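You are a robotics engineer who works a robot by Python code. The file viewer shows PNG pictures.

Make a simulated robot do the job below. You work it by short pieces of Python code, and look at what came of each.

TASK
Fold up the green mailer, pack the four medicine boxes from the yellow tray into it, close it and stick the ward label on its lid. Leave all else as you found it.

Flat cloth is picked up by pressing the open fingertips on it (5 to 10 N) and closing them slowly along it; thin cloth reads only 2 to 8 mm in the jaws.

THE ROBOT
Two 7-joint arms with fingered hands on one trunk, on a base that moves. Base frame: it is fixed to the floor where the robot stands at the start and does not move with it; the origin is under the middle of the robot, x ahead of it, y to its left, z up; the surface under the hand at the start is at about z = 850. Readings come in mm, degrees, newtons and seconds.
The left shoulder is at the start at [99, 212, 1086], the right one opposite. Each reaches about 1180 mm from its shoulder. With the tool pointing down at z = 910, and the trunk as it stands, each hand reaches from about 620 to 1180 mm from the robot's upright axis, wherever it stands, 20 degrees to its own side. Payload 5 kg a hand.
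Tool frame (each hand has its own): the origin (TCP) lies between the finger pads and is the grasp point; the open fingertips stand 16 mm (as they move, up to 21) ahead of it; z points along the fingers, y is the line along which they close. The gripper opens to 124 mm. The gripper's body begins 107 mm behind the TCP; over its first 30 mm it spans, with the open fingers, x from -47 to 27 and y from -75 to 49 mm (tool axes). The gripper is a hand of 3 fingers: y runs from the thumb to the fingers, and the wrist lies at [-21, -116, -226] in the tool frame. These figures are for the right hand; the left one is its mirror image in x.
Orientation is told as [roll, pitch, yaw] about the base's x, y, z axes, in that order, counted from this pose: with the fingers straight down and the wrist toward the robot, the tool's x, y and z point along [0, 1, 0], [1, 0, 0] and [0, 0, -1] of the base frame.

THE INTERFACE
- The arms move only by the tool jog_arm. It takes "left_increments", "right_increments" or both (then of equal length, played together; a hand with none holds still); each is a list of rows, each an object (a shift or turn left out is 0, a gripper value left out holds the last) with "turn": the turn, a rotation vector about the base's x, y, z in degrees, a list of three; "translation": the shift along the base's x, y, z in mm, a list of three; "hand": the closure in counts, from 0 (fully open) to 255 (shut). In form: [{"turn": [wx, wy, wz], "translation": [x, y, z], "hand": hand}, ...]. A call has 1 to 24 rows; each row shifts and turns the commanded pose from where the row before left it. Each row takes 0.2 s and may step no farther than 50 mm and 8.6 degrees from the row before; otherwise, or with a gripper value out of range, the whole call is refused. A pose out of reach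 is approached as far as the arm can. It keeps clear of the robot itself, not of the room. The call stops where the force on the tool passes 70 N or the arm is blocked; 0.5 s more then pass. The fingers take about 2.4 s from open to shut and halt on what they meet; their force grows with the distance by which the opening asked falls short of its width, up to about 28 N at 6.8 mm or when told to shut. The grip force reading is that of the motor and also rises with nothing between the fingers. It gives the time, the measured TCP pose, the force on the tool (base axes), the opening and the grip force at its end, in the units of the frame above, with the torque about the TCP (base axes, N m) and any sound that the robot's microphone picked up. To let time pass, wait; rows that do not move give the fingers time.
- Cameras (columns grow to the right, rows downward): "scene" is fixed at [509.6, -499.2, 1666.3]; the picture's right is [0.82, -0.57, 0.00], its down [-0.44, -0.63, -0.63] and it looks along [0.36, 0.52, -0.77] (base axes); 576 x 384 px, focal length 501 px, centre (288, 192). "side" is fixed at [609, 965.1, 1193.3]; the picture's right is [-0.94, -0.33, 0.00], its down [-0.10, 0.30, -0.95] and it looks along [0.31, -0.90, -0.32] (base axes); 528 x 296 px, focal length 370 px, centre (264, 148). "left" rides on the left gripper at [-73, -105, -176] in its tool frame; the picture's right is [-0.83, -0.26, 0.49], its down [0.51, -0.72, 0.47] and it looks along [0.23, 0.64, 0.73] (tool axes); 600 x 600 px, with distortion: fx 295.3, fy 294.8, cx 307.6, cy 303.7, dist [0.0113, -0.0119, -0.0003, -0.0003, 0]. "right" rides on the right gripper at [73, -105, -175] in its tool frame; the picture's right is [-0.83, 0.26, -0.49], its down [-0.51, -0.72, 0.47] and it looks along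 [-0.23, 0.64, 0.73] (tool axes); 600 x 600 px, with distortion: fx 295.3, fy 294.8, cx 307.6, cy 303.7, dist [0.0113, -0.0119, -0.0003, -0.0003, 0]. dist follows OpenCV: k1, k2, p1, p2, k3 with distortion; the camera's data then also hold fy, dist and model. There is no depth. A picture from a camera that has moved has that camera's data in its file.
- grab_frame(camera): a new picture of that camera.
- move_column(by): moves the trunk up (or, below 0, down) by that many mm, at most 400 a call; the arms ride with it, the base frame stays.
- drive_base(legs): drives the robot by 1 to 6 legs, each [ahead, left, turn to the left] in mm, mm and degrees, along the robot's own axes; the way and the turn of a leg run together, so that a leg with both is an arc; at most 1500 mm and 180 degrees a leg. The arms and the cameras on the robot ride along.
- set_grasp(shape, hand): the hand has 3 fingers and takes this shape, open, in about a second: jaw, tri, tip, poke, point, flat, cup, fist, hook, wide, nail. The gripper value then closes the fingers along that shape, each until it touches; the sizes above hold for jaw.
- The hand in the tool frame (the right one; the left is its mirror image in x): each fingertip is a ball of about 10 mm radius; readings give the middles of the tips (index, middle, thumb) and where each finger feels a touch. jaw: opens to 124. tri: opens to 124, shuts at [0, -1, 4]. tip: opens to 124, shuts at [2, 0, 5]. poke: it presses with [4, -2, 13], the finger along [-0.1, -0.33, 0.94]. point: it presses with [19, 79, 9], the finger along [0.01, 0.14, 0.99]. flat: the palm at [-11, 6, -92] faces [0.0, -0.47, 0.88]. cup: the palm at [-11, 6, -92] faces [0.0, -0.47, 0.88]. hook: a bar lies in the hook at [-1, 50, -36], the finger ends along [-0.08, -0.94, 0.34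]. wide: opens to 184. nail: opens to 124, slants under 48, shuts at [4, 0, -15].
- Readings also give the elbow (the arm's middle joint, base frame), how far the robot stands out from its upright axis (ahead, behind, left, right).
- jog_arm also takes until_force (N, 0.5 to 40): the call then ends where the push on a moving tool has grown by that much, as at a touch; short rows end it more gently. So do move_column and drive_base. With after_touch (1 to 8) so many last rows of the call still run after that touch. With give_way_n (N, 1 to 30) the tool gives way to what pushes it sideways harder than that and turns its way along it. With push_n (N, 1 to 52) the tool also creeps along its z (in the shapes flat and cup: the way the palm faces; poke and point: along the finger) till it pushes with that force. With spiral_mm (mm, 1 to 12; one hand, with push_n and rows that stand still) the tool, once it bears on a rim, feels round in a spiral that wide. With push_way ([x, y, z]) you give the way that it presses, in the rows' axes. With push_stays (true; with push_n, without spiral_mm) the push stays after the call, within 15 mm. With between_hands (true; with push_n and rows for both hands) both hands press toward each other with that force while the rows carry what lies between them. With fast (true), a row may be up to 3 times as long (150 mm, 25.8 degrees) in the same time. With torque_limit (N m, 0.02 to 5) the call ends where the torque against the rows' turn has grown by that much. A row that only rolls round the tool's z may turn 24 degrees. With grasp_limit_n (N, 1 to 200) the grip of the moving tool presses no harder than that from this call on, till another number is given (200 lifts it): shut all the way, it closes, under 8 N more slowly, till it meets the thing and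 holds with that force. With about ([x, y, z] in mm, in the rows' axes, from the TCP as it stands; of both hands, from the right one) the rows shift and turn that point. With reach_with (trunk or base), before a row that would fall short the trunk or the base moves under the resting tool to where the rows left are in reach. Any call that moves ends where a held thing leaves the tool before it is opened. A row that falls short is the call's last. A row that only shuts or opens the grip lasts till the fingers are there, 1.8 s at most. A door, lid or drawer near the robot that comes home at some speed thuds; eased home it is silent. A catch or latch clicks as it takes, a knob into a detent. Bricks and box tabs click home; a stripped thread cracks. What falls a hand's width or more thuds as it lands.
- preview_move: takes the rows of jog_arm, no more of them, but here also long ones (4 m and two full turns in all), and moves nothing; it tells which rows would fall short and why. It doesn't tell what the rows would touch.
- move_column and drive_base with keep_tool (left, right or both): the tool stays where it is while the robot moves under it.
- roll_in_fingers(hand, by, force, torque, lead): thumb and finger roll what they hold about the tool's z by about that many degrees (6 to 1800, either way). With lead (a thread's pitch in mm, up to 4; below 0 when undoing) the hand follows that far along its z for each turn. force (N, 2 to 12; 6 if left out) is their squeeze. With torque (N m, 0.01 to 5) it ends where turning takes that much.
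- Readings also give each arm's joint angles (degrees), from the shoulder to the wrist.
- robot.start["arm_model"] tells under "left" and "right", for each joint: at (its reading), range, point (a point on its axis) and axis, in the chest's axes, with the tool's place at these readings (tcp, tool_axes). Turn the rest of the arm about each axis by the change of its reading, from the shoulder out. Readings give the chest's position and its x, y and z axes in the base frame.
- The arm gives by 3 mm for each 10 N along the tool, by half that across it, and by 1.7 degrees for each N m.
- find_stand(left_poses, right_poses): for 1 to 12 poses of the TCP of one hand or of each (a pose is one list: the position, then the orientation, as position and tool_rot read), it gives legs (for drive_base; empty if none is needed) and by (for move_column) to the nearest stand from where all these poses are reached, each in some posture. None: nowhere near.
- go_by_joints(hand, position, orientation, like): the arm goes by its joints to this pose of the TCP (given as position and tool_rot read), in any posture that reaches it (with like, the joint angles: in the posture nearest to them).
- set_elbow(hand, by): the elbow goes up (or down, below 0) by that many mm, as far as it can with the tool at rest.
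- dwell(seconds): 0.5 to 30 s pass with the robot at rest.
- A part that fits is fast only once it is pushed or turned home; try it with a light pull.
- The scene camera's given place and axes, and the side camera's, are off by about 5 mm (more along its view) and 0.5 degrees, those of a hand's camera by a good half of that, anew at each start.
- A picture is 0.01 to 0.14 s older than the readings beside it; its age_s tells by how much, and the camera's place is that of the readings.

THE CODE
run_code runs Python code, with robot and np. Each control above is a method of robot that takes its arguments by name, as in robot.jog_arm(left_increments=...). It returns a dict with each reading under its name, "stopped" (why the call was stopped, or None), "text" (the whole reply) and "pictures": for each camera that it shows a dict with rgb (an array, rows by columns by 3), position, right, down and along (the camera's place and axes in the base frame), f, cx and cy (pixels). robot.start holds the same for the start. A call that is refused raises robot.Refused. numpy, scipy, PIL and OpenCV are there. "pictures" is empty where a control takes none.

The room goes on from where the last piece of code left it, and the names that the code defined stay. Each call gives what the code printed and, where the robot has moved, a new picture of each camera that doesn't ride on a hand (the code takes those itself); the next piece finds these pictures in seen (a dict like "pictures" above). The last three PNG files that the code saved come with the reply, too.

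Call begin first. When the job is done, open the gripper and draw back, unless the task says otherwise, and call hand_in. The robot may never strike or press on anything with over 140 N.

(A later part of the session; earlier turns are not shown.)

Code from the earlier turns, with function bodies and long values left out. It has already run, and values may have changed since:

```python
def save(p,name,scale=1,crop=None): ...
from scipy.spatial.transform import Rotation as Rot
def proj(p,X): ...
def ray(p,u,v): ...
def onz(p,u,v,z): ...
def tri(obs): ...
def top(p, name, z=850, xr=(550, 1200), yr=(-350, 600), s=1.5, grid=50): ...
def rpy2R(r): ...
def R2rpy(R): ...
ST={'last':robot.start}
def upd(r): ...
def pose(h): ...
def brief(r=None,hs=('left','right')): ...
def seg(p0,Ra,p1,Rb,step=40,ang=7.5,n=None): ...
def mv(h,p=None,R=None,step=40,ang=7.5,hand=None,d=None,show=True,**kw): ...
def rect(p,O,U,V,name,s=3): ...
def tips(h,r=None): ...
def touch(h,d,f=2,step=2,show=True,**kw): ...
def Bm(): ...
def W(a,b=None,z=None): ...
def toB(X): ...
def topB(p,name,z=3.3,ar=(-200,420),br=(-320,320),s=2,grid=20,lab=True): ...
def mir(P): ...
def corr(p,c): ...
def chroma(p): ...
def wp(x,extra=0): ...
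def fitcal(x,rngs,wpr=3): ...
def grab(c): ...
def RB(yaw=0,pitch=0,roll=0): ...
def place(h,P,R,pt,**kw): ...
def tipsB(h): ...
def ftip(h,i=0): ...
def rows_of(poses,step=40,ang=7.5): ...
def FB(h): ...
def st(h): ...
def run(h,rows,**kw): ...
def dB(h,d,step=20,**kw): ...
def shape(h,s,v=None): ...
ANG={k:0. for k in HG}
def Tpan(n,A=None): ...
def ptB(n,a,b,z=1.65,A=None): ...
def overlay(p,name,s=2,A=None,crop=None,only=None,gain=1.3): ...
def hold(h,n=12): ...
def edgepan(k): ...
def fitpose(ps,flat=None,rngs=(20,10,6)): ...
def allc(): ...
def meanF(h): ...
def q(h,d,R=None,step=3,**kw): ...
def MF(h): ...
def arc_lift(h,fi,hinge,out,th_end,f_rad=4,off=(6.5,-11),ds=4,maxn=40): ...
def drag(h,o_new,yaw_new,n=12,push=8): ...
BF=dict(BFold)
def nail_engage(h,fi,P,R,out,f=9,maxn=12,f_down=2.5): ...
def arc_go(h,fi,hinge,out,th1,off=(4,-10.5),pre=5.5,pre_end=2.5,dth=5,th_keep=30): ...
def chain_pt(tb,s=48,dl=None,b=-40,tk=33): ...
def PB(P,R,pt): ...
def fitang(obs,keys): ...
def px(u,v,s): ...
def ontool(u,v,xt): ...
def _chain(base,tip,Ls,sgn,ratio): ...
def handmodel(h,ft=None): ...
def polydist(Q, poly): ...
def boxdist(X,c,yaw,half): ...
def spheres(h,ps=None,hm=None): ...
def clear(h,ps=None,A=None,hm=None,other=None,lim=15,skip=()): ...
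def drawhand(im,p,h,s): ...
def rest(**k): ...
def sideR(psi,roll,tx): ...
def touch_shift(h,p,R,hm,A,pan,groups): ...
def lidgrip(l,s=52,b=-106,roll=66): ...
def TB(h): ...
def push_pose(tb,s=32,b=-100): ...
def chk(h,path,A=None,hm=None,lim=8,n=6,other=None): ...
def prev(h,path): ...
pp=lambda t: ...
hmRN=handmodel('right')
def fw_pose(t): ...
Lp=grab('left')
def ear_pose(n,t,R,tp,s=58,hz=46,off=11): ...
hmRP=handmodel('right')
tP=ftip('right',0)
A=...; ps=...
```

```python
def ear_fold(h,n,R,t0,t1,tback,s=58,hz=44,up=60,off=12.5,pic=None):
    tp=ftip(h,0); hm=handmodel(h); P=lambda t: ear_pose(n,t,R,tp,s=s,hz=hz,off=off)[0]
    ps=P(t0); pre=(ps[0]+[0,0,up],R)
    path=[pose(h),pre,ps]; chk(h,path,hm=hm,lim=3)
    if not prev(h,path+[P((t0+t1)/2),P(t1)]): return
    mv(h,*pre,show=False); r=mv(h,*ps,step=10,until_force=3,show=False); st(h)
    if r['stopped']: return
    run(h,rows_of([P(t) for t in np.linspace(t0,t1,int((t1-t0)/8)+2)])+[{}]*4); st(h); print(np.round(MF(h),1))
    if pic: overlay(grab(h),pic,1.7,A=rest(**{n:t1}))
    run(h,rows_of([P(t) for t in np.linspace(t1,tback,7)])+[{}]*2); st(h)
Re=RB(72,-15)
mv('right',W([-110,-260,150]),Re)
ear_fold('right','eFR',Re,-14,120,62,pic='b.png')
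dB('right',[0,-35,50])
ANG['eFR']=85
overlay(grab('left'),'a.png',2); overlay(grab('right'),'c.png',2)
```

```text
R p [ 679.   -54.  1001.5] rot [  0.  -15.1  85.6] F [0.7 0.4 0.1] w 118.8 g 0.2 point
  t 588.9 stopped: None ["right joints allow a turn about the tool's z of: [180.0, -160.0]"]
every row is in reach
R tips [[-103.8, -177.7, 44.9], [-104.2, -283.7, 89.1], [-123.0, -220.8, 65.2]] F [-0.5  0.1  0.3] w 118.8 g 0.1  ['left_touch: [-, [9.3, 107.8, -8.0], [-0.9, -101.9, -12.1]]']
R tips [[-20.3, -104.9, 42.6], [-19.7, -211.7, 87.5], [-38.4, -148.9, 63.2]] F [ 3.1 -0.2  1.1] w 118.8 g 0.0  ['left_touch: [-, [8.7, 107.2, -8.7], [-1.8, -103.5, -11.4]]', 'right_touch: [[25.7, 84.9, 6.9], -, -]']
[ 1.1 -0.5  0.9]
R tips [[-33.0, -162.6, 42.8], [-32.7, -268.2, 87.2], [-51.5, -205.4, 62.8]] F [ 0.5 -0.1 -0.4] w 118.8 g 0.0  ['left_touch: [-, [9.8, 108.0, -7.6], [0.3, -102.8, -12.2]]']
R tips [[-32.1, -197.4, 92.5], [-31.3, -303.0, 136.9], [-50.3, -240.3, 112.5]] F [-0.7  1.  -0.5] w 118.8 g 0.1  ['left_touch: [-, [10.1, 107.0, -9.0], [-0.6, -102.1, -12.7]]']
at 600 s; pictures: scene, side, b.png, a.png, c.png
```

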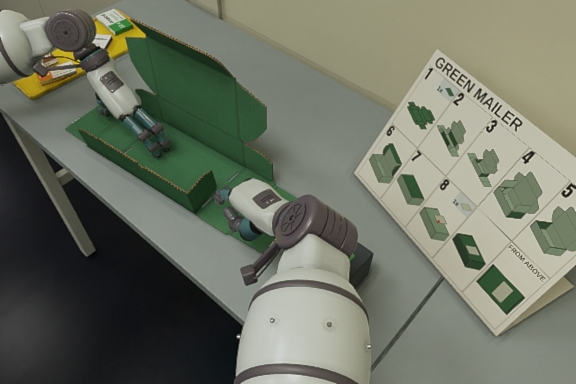

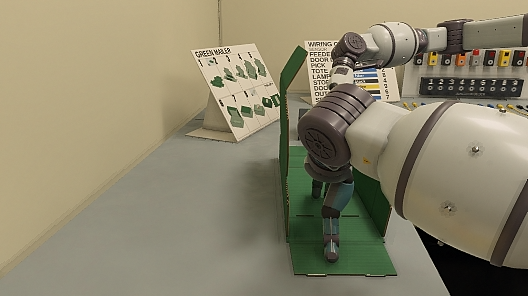

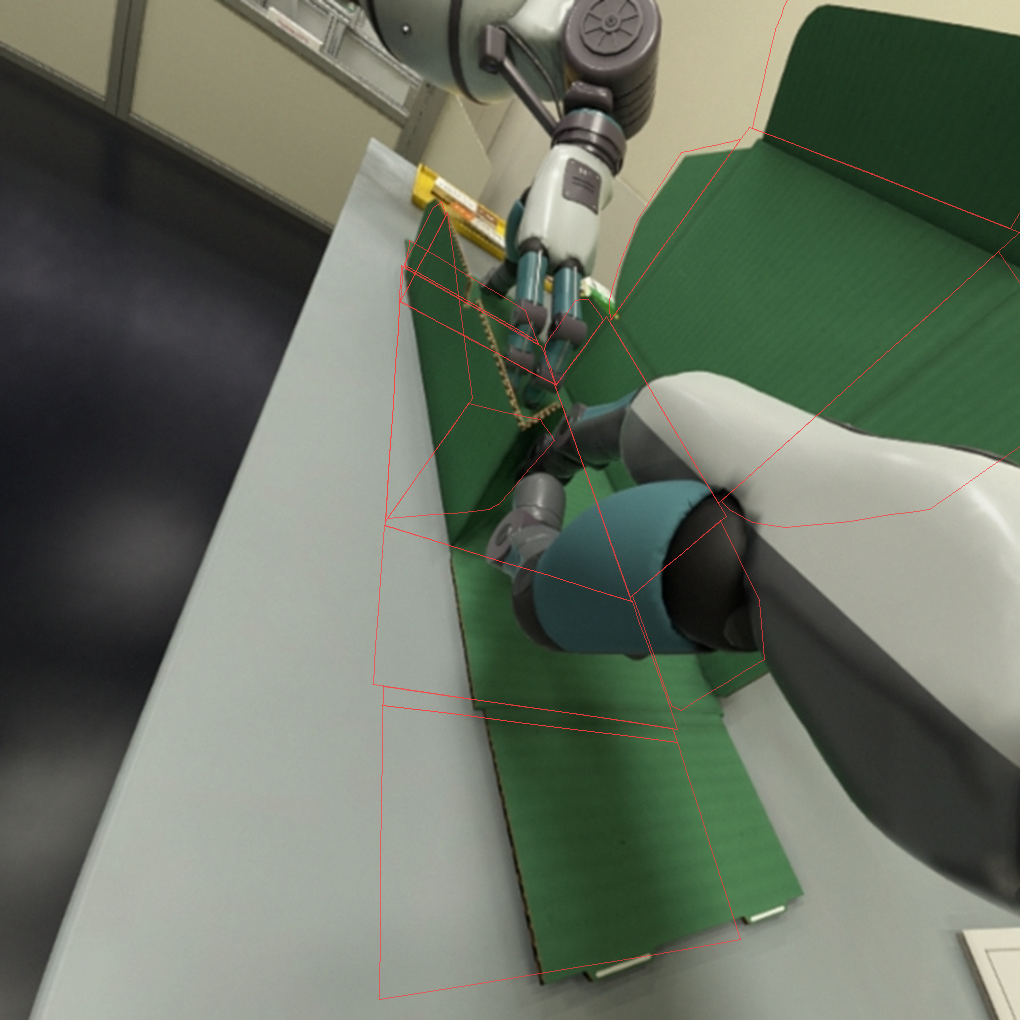

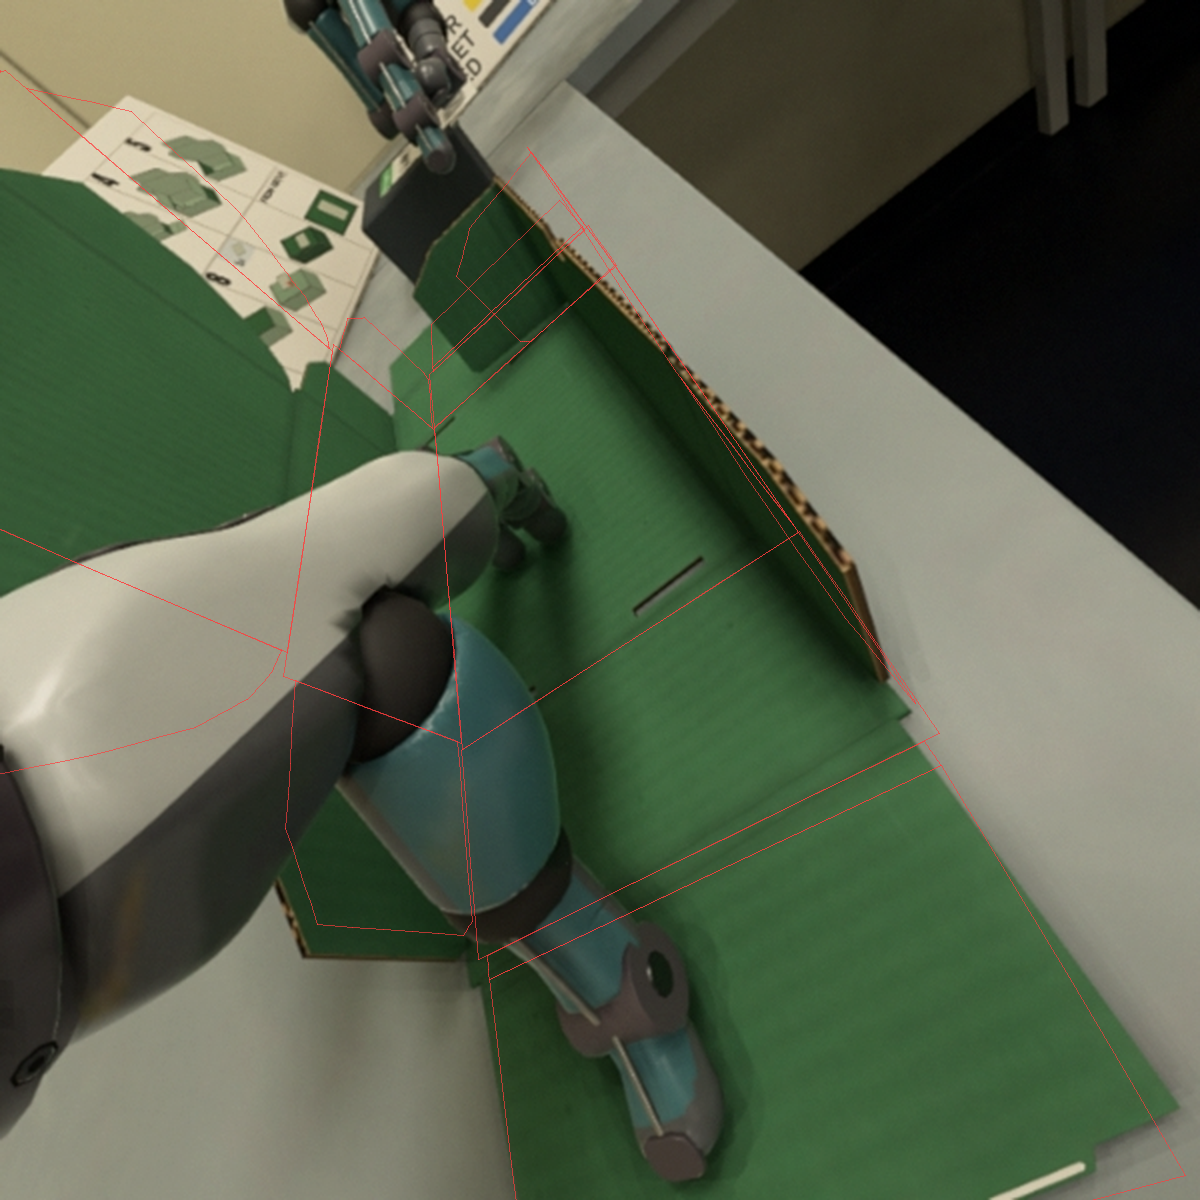

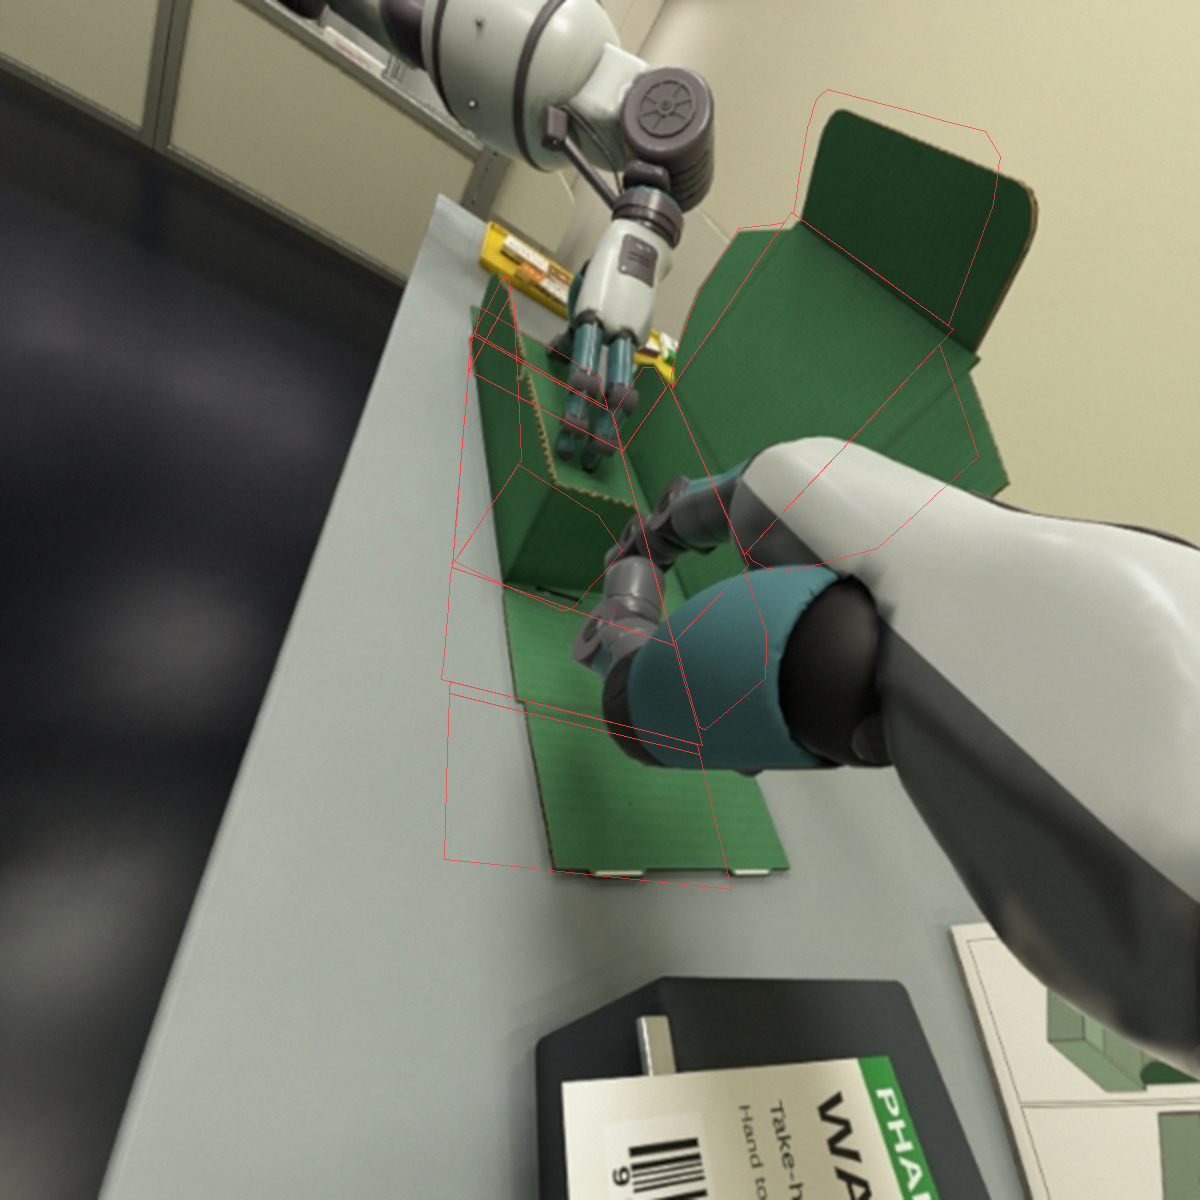

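```python
st('left')
c_=W(12,250,0); Rz=Rot.from_euler('z',7,degrees=True).as_matrix(); BF['o']=c_+Rz@(BF['o']-c_); BF['yaw']+=7
dB('right',[-30,-40,70])
fitpose(allc(),flat=['iL','iR'],rngs=(20,10,5))
ANG['eFR']=98
overlay(grab('left'),'a.png',2); overlay(grab('right'),'c.png',2); overlay(grab('scene'),'b.png',4,crop=(30,0,320,280))
```

```text
L tips [[6.7, 52.6, 12.5], [30.5, 51.8, 13.0], [13.3, 256.8, 11.3]] F [-1.   4.9 25.6] w 183.4 g 0.1  ['left_touch: [-, [10.1, 107.0, -9.0], [-0.6, -102.1, -12.7]]']
R tips [[-118.0, -229.1, 162.8], [-130.4, -333.9, 207.3], [-141.5, -269.3, 182.9]] F [0.2 0.2 1.1] w 118.8 g 0.2  ['left_touch: [-, [10.3, 105.8, -9.2], [-0.4, -103.8, -12.4]]']
code19:31: RuntimeWarning: invalid value encountered in divide
  u=proj(q,w(y)[idx]); t=proj(q,w(y,0,1)[idx])-u; t/=np.linalg.norm(t,axis=1)[:,None]
pose [744.3  231.01  19.13] [16, 28, 18, 27] med 0.3
at 601 s; pictures: scene, side, a.png, c.png, b.png
```

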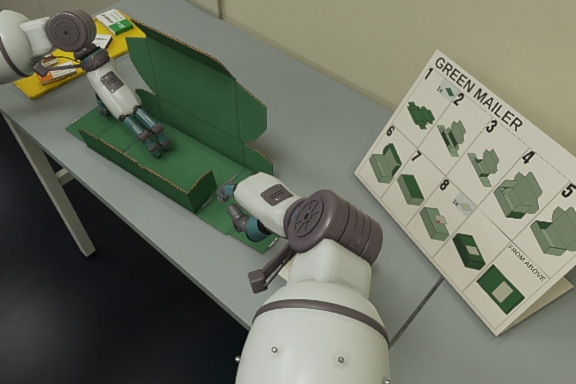

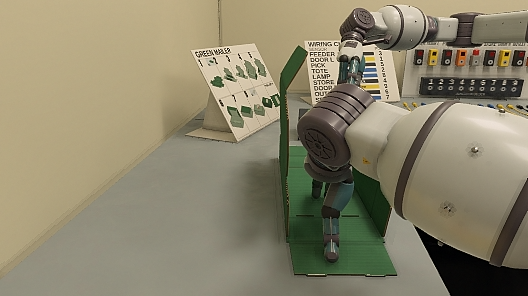

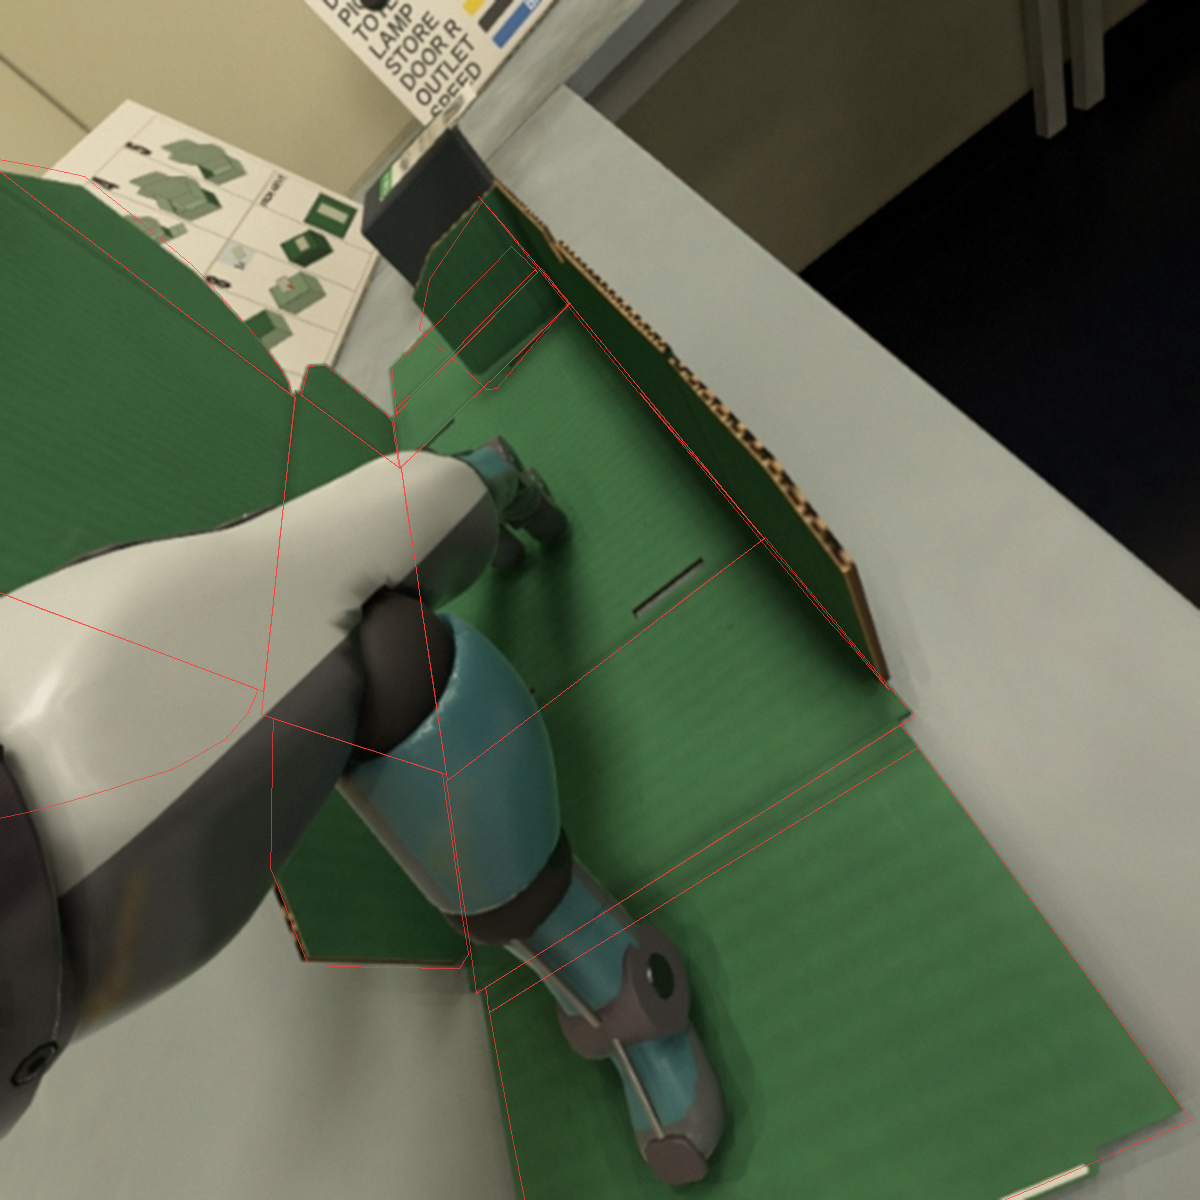

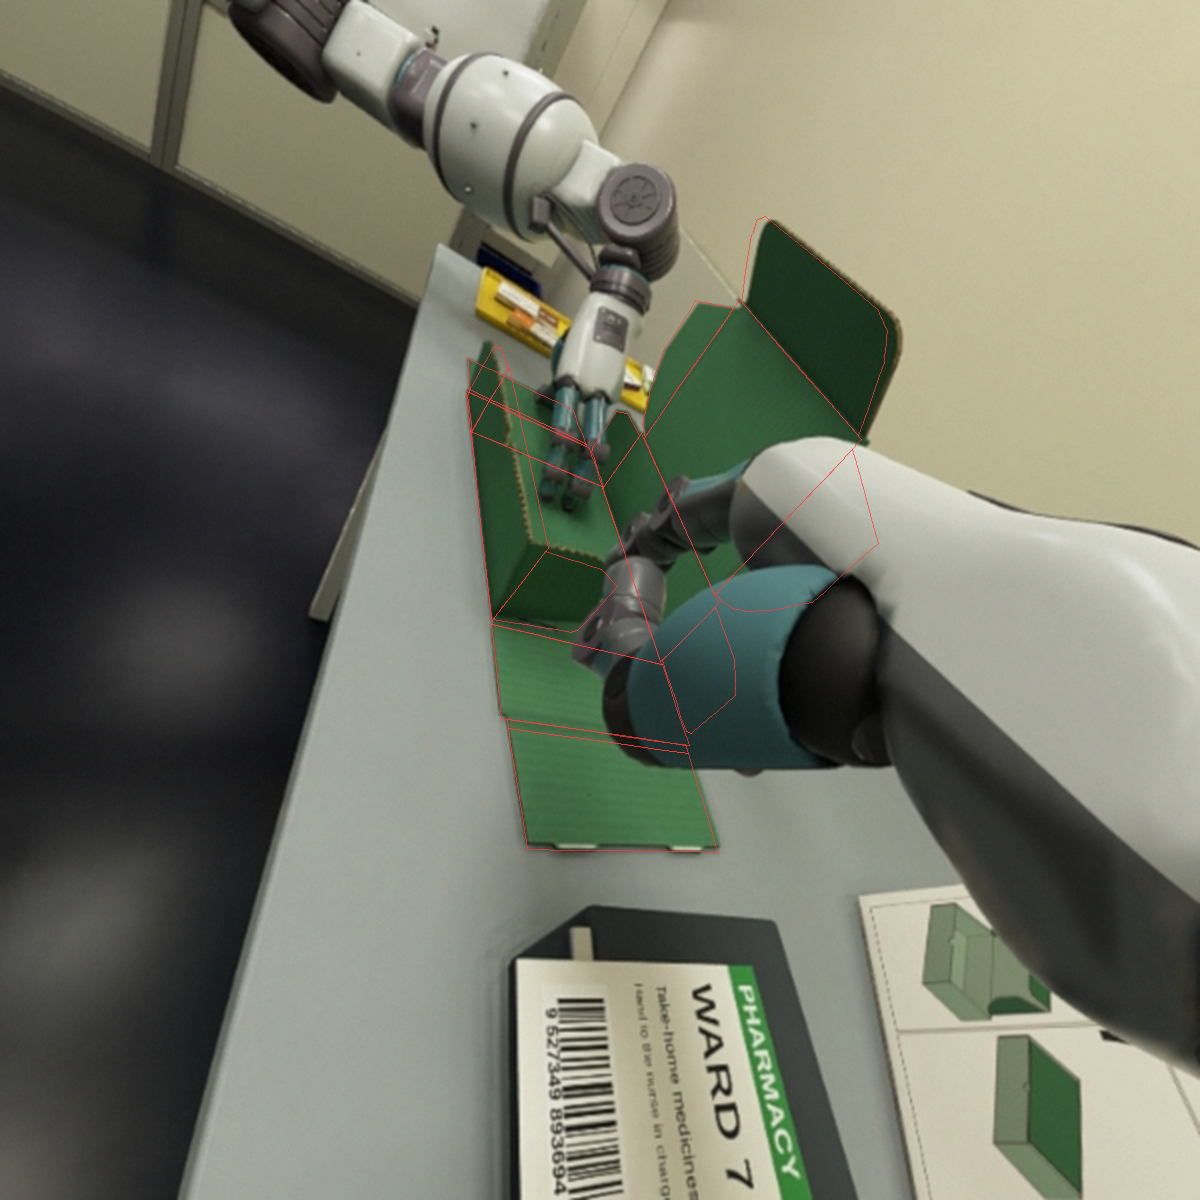

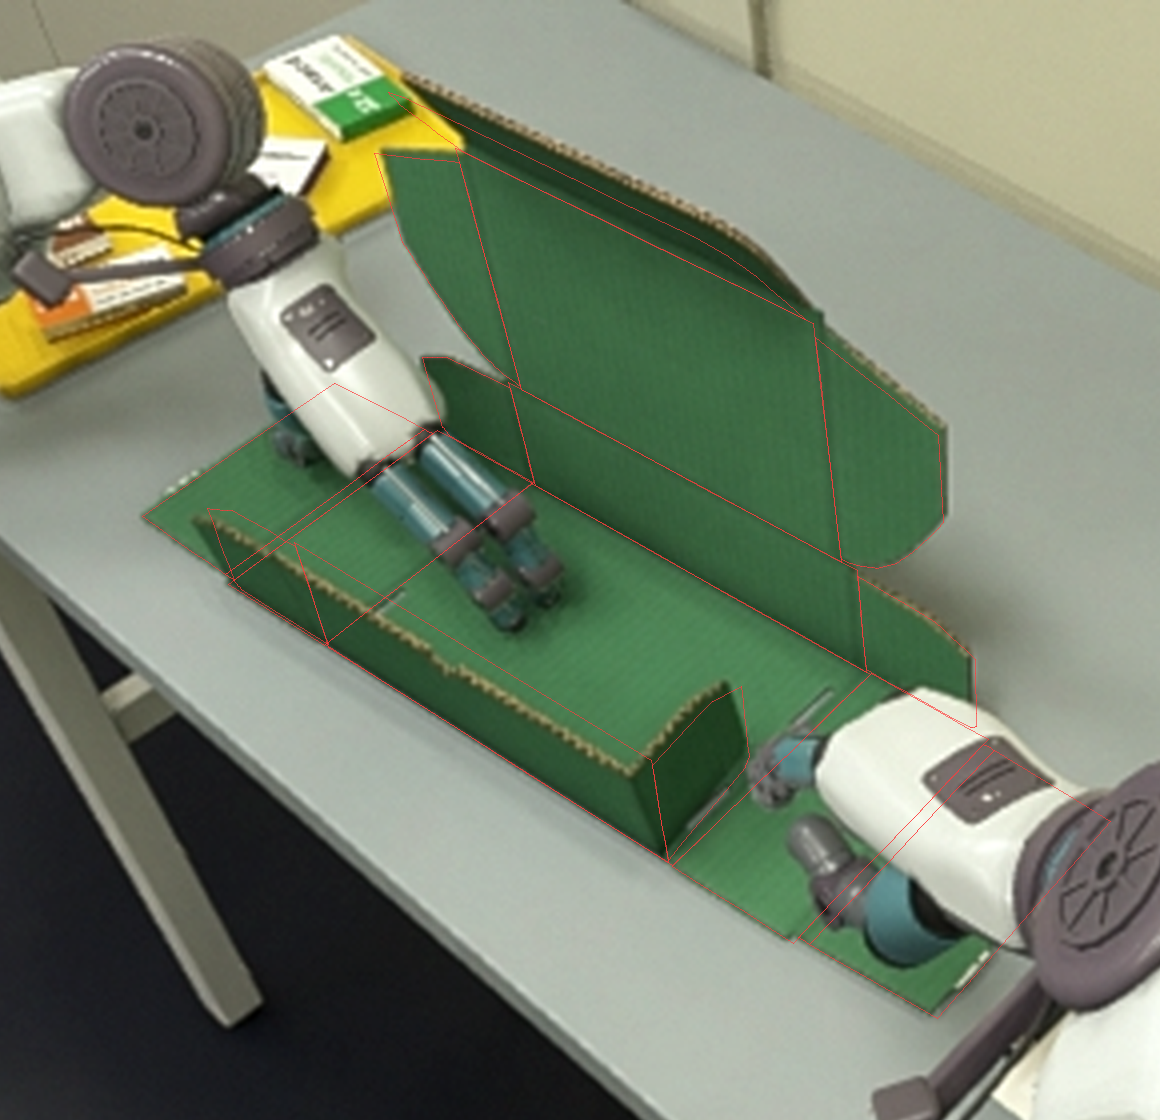

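```python
ANG['front']=83.5; ANG['lid']=0; ANG['tuck']=31
def ear_fold(h,n,Rf,t0,t1,tback,s=63,hz=28,side=None,off=12.5,pic=None,guard=4.5):
    tp=ftip(h,0); hm=handmodel(h); sb=1 if n[2]=='L' else -1
    P=lambda t: ear_pose(n,t,Rf(t),tp,s=np.interp(t,[0,60,120],[s,s,s-4]),hz=np.interp(t,[30,80],[hz,40]),off=off)[0]
    ps=P(t0); pre=(ps[0]+Bm()@[0,sb*45,70],ps[1]); pre1=(ps[0]+Bm()@[0,sb*30,15],ps[1])
    path=[pose(h),pre,pre1,ps]; chk(h,path,hm=hm,lim=3)
    for t in np.linspace(0,t1,7):
        c_=clear(h,P(t),rest(**{n:t}),hm,lim=3,skip=[('idx3',n),('idx2',n)])
        if c_: print('sweep',t,c_)
    if not prev(h,path+[P((t0+t1)/2),P(t1)]): return
    return P,path
def ear_go(h,P,path,t0,t1,tback,guard=4.5):
    mv(h,*path[1],show=False); mv(h,*path[2],step=20,show=False); r=mv(h,*path[3],step=8,until_force=3,show=False); st(h)
    if r['stopped']: return
    ts=np.linspace(t0,t1,21)
    for i in range(0,20,4):
        r=run(h,rows_of([P(t) for t in ts[i:i+5]]),until_force=guard); print(round(ts[i+4]),FB(h),r['stopped'] and r['stopped'][:30])
        if r['stopped']: return
    run(h,rows_of([P(t) for t in np.linspace(t1,tback,7)])+[{}]*2); st(h); return True
P,path=ear_fold('right','eBR',lambda t:RB(np.interp(t,[0,120],[80,66]),-14),-14,121,65)
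```

```text
every row is in reach
at 601 s; pictures: scene, side
```

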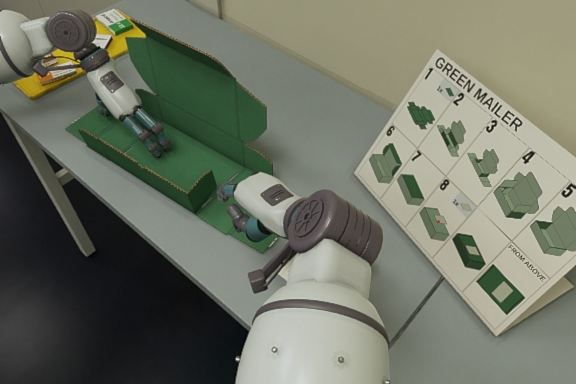

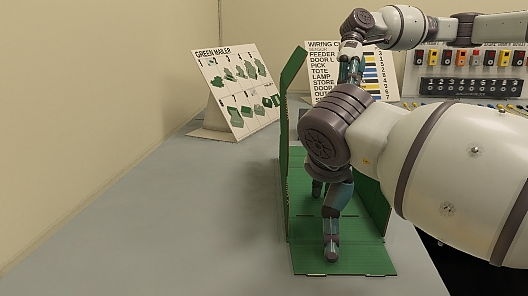

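```python
ok=ear_go('right',P,path,-14,121,65)
if ok: dB('right',[-20,-40,70]); ANG['eBR']=88
overlay(grab('left'),'a.png',2); overlay(grab('right'),'c.png',2); overlay(grab('scene'),'b.png',4,crop=(30,0,320,280))
```

```text
R tips [[107.6, -182.5, 28.9], [124.0, -286.2, 74.9], [95.9, -227.2, 49.8]] F [-0.5 -0.6 -0.6] w 118.8 g 0.1  ['left_touch: [-, [9.4, 107.4, -8.7], [-0.9, -102.9, -11.9]]']
13 [-0.  -0.9  0.7] None
40 [ 1.4 -0.6 -0.1] None
67 [ 0.6 -1.1  0.3] None
94 [-0.5 -1.   0. ] None
121 [ 0.  -0.5 -0.9] None
R tips [[25.9, -160.3, 35.1], [27.5, -265.9, 81.6], [8.1, -203.7, 56.4]] F [0.5 0.  0.1] w 118.8 g 0.0  ['left_touch: [-, [9.9, 105.5, -8.2], [-1.2, -102.9, -11.8]]']
R tips [[8.3, -199.6, 105.5], [9.9, -305.2, 152.0], [-9.5, -243.0, 126.8]] F [ 0.   0.1 -0.2] w 118.8 g 0.0  ['left_touch: [-, [9.8, 106.0, -8.3], [-0.8, -103.3, -11.9]]']
at 620 s; pictures: scene, side, a.png, c.png, b.png
```

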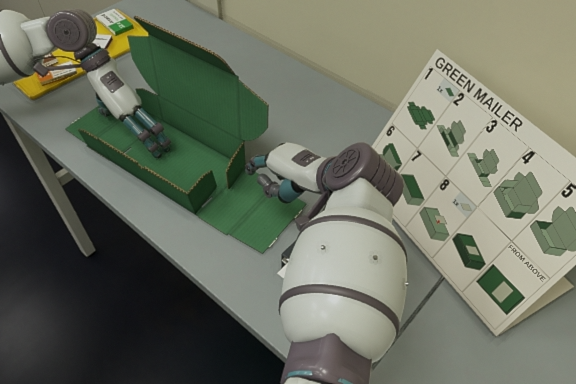

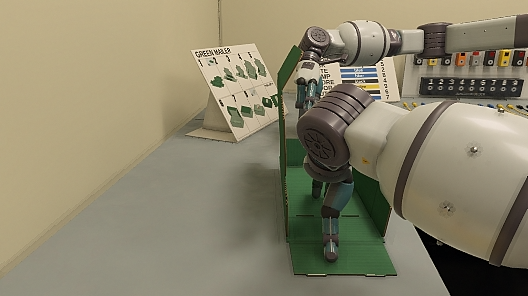

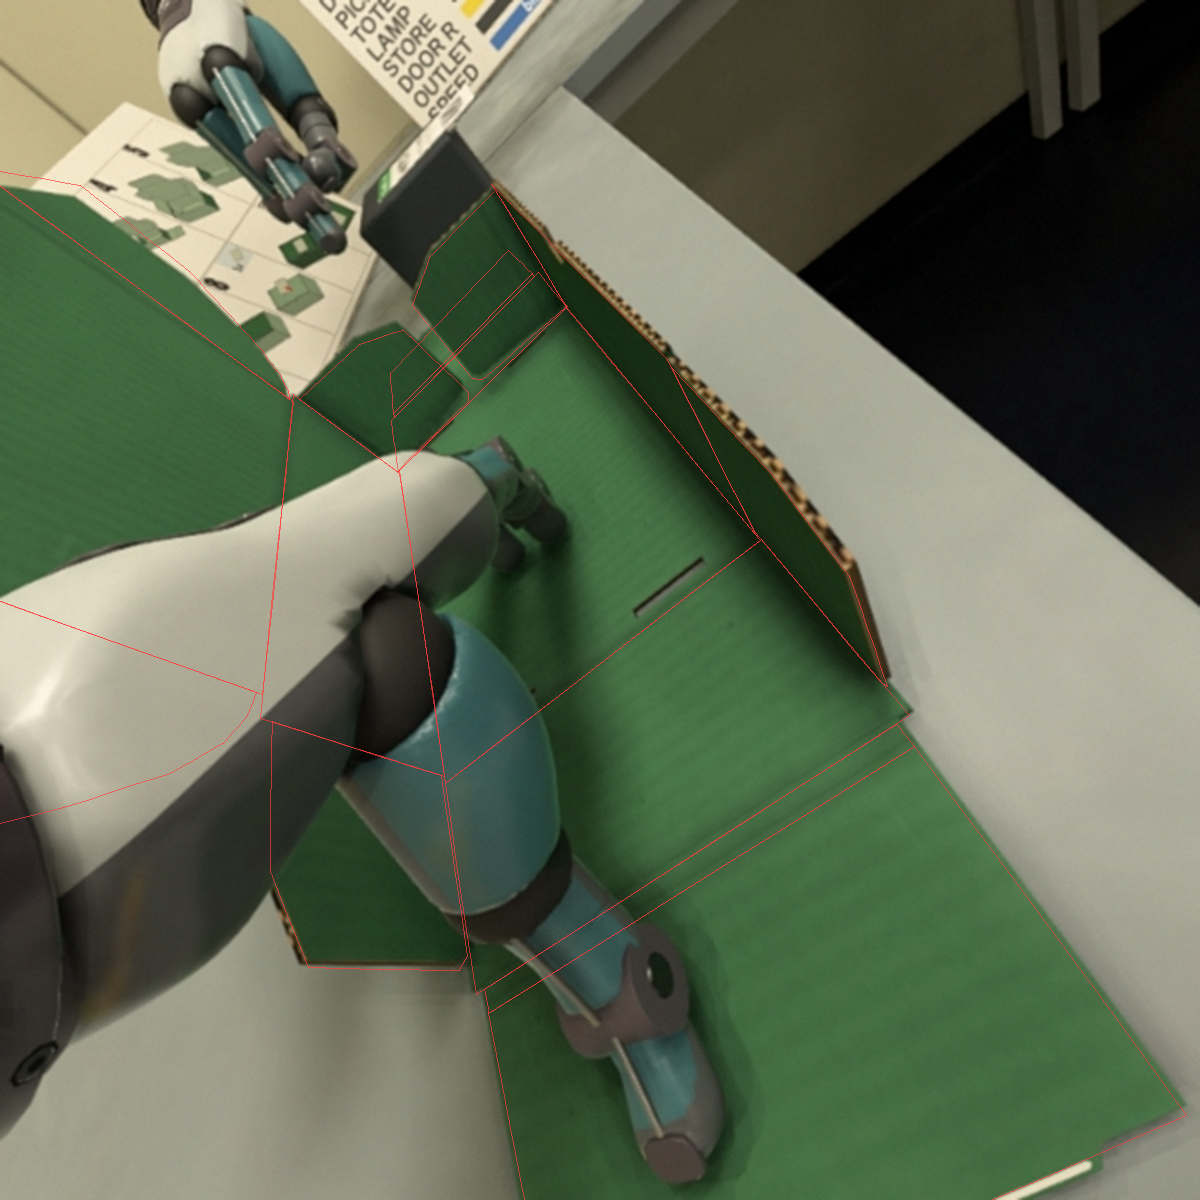

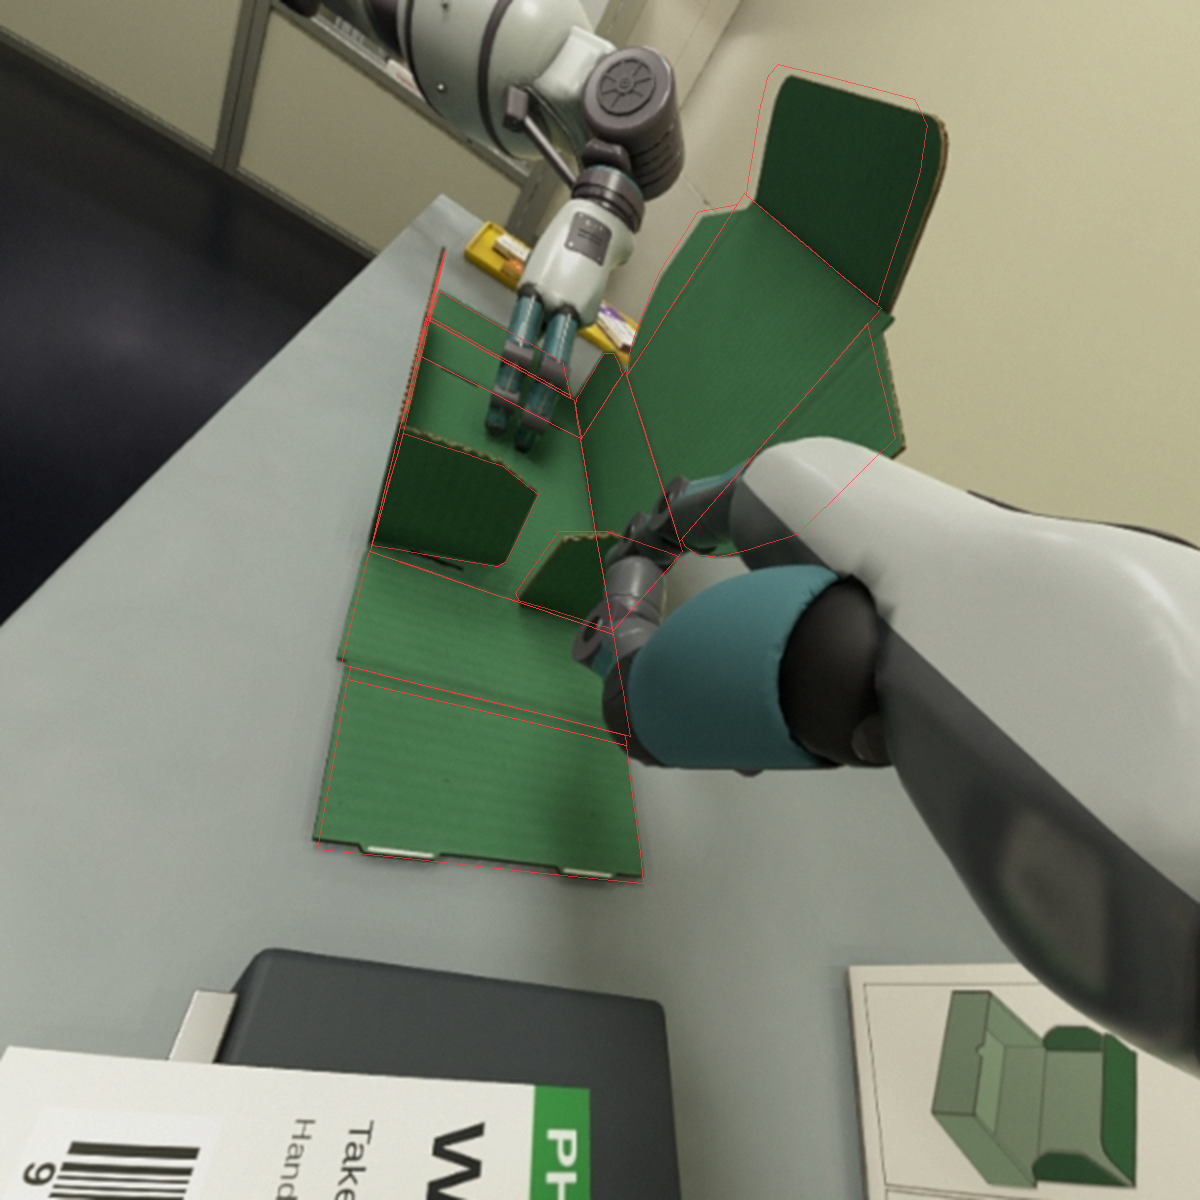

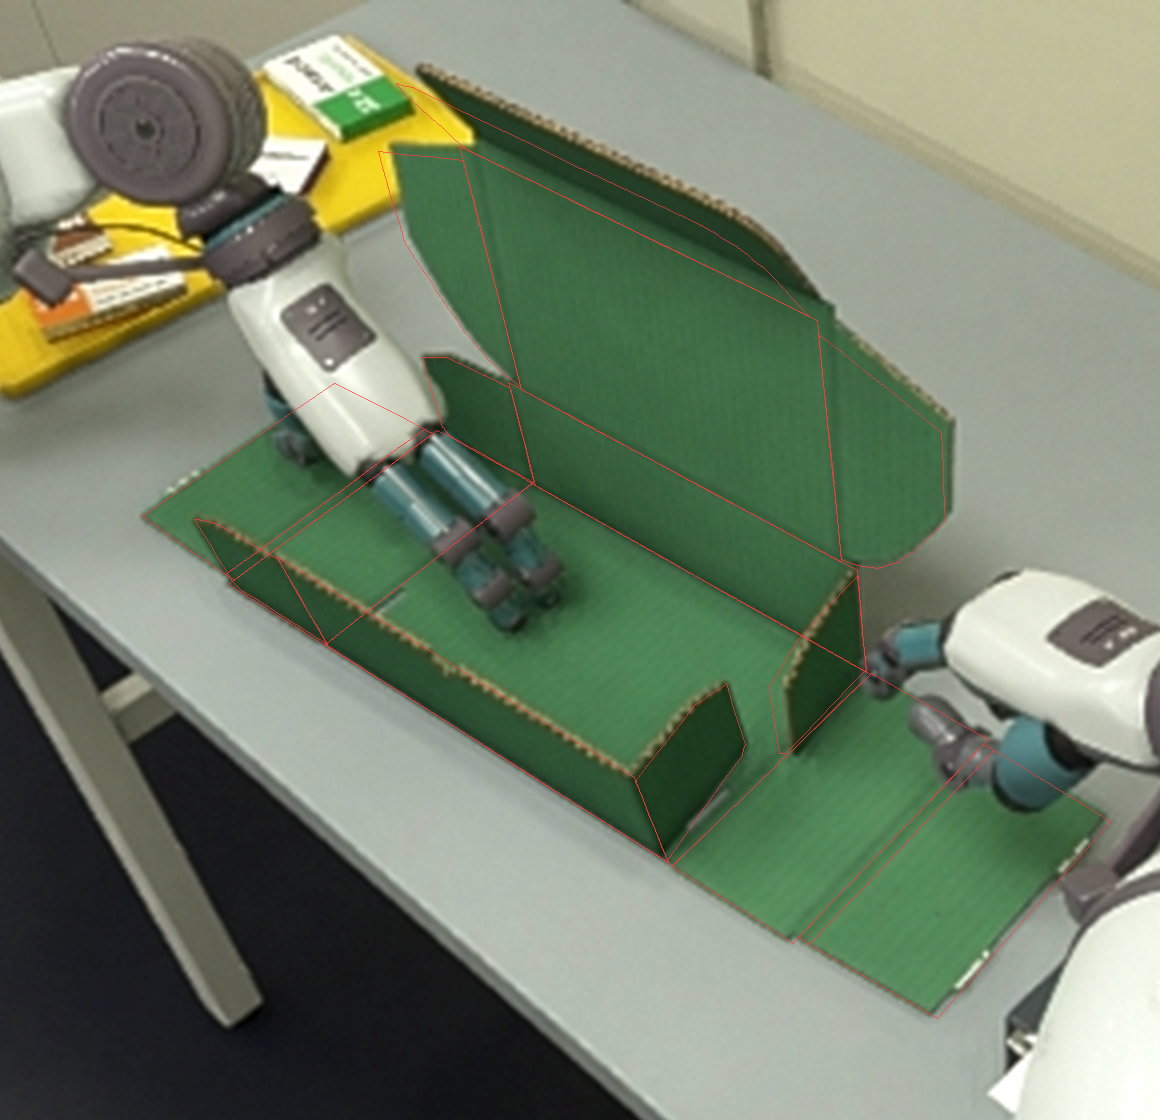

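```python
ANG['eBR']=84; ANG['lid']=-2
fitpose(allc(),flat=['iL','iR'],rngs=(8,5))
print(np.round(toB([[875.4,-96.4,924],[772.2,-119.7,918],[745.6,-146.9,923]])))
shape('right','nail',151); hmRN=handmodel('right'); tR=ftip('right',2)
for a0,yw in [(0,90),(0,75),(64,90),(-64,75),(-64,60)]:
    ps=PB([a0,-304,11],RB(yw,-7),tR); print(a0,yw,{k:v for k,v in clear('right',ps,None,hmRN,lim=25).items() if k[1] in('disp','card','fR')})
```

```text
pose [742.91 230.36  19.03] [22, 27, 11, 29] med 0.31
[[  19. -352.   74.]
 [ -86. -340.   68.]
 [-120. -358.   73.]]
0 90 {('th3', 'disp'): -0.0, ('th2', 'disp'): -8.0, ('th1', 'disp'): -10.0}
0 75 {('th3', 'disp'): -0.0, ('th2', 'disp'): -8.0, ('th1', 'disp'): -10.0}
64 90 {('th1', 'disp'): 24.0}
-64 75 {('th3', 'disp'): -7.0, ('th2', 'disp'): -14.0, ('th1', 'disp'): -16.0}
-64 60 {('th3', 'disp'): -5.0, ('th2', 'disp'): -12.0, ('th1', 'disp'): -14.0}
at 623 s; pictures: scene, side
```

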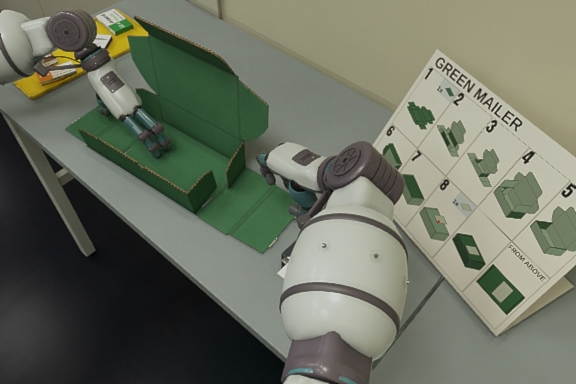

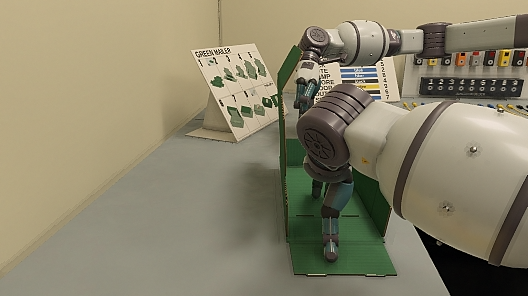

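```python
dB('left',[0,20,45])
shape('right','jaw',70); f=np.array(ST['last']['right_fingertips']); print(f); hmJ=handmodel('right')
R=RB(-9,-3); ps=PB([-3,-160,32],R,[0,0,4]); pre=(ps[0]+Bm()@[-10,-30,80],R)
path=[pose('right'),pre,ps]; chk('right',path,hm=hmJ,lim=6); print(clear('right',(ps[0]+Bm()@[0,20,0],R),None,hmJ,lim=10)); prev('right',path)
```

```text
L tips [[-10.8, 71.6, 42.2], [13.1, 68.3, 41.6], [16.9, 273.6, 40.9]] F [-0.1 -0.1  0. ] w 184.1 g 0.0  []
[[  8.5  54.9   4.4]
 [-14.3  54.1   5.3]
 [ -0.1 -55.8   4.2]]
   [   5. -277.   86.] {('th3', 'disp'): 1.0}
   [  -7. -172.   68.] {('idx1', 'fR'): 6.0}
{('idx2', 'back'): 9.0, ('idx1', 'back'): 9.0, ('th3', 'eFR'): -4.0, ('th2', 'eFR'): -5.0, ('th1', 'eFR'): 4.0, ('idx2', 'eBR'): 2.0, ('idx1', 'eBR'): 6.0, ('idx3', 'eBR'): 2.0, ('idx2', 'fR'): 1.0, ('idx1', 'fR'): 0.0}
every row is in reach
at 629 s; pictures: scene, side
```

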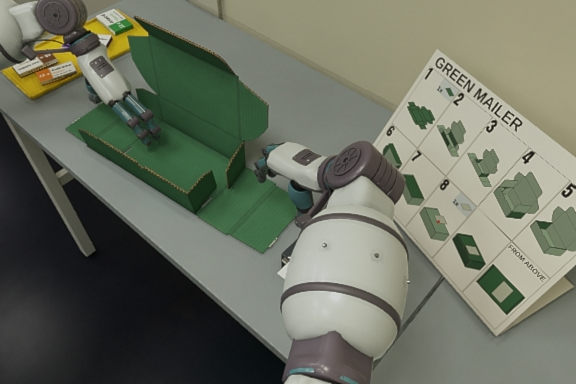

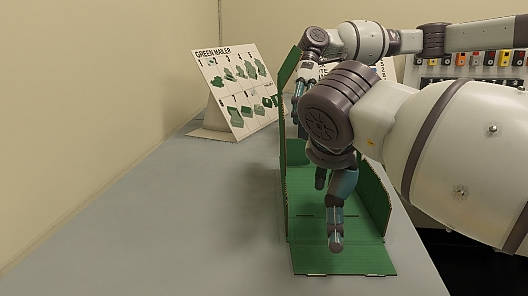

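```python
st('right'); dB('right',[0,15,50])
R=RB(-8,-3); ps=PB([-9,-160,33],R,[0,0,4]); pre=(ps[0]+Bm()@[-12,-25,90],R)
path=[pose('right'),pre,ps]; chk('right',path,hm=hmJ,lim=6)
mv('right',*pre); mv('right',*ps,step=15,until_force=3)
dB('right',[-3,62,0],step=4,until_force=4)
BF['o']=W(0,40,0); BF['yaw']-=2
dB('right',[-8,-25,0]); dB('right',[-20,-10,100])
fitpose(allc(),flat=['iL','iR'],rngs=(25,12,6))
overlay(grab('left'),'a.png',2); overlay(grab('scene'),'b.png',4,crop=(30,0,320,280))
```

```text
R tips [[13.0, -222.1, 95.0], [34.6, -229.4, 94.0], [-10.7, -327.5, 69.0]] F [ 1.  -0.1  0. ] w 92.8 g 0.0  []
R tips [[12.5, -207.8, 145.6], [34.1, -215.1, 144.6], [-10.9, -313.2, 119.4]] F [-0.2  0.5 -0.2] w 92.8 g 0.0  []
R p [783.7  49.5 977.4] rot [-0.4 -3.  10.7] F [ 0.5 -0.2 -0.1] w 92.8 g 0.0 jaw
  t 633.2 stopped: None ["right joints allow a turn about the tool's z of: [110.0, -230.0]"]
R p [785.4  74.6 885.6] rot [ 0.2 -2.9 11. ] F [-0.2 -0.5 -0.3] w 92.8 g 0.0 jaw
  t 638.0 stopped: None ["right joints allow a turn about the tool's z of: [100.0, -230.0]"]
R tips [[41.5, -97.4, 34.3], [40.0, -120.0, 33.4], [-64.8, -91.0, 30.6]] F [ 0.3 -0.   0.6] w 86.8 g 0.6  ['right_touch: [[22.0, 55.9, -36.4], -, -]']
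R tips [[42.0, -161.9, 34.4], [38.1, -185.0, 33.5], [-69.0, -159.6, 30.2]] F [-0.  -0.4  0.8] w 87.5 g 0.0  []
R tips [[18.9, -172.0, 135.6], [17.1, -195.0, 134.9], [-89.9, -169.4, 131.6]] F [-0.2  0.2  0.6] w 87.6 g 0.0  []
pose [729.25 272.7   17.27] [21, 14, 9, 8] med 0.32
at 644 s; pictures: scene, side, a.png, b.png
```

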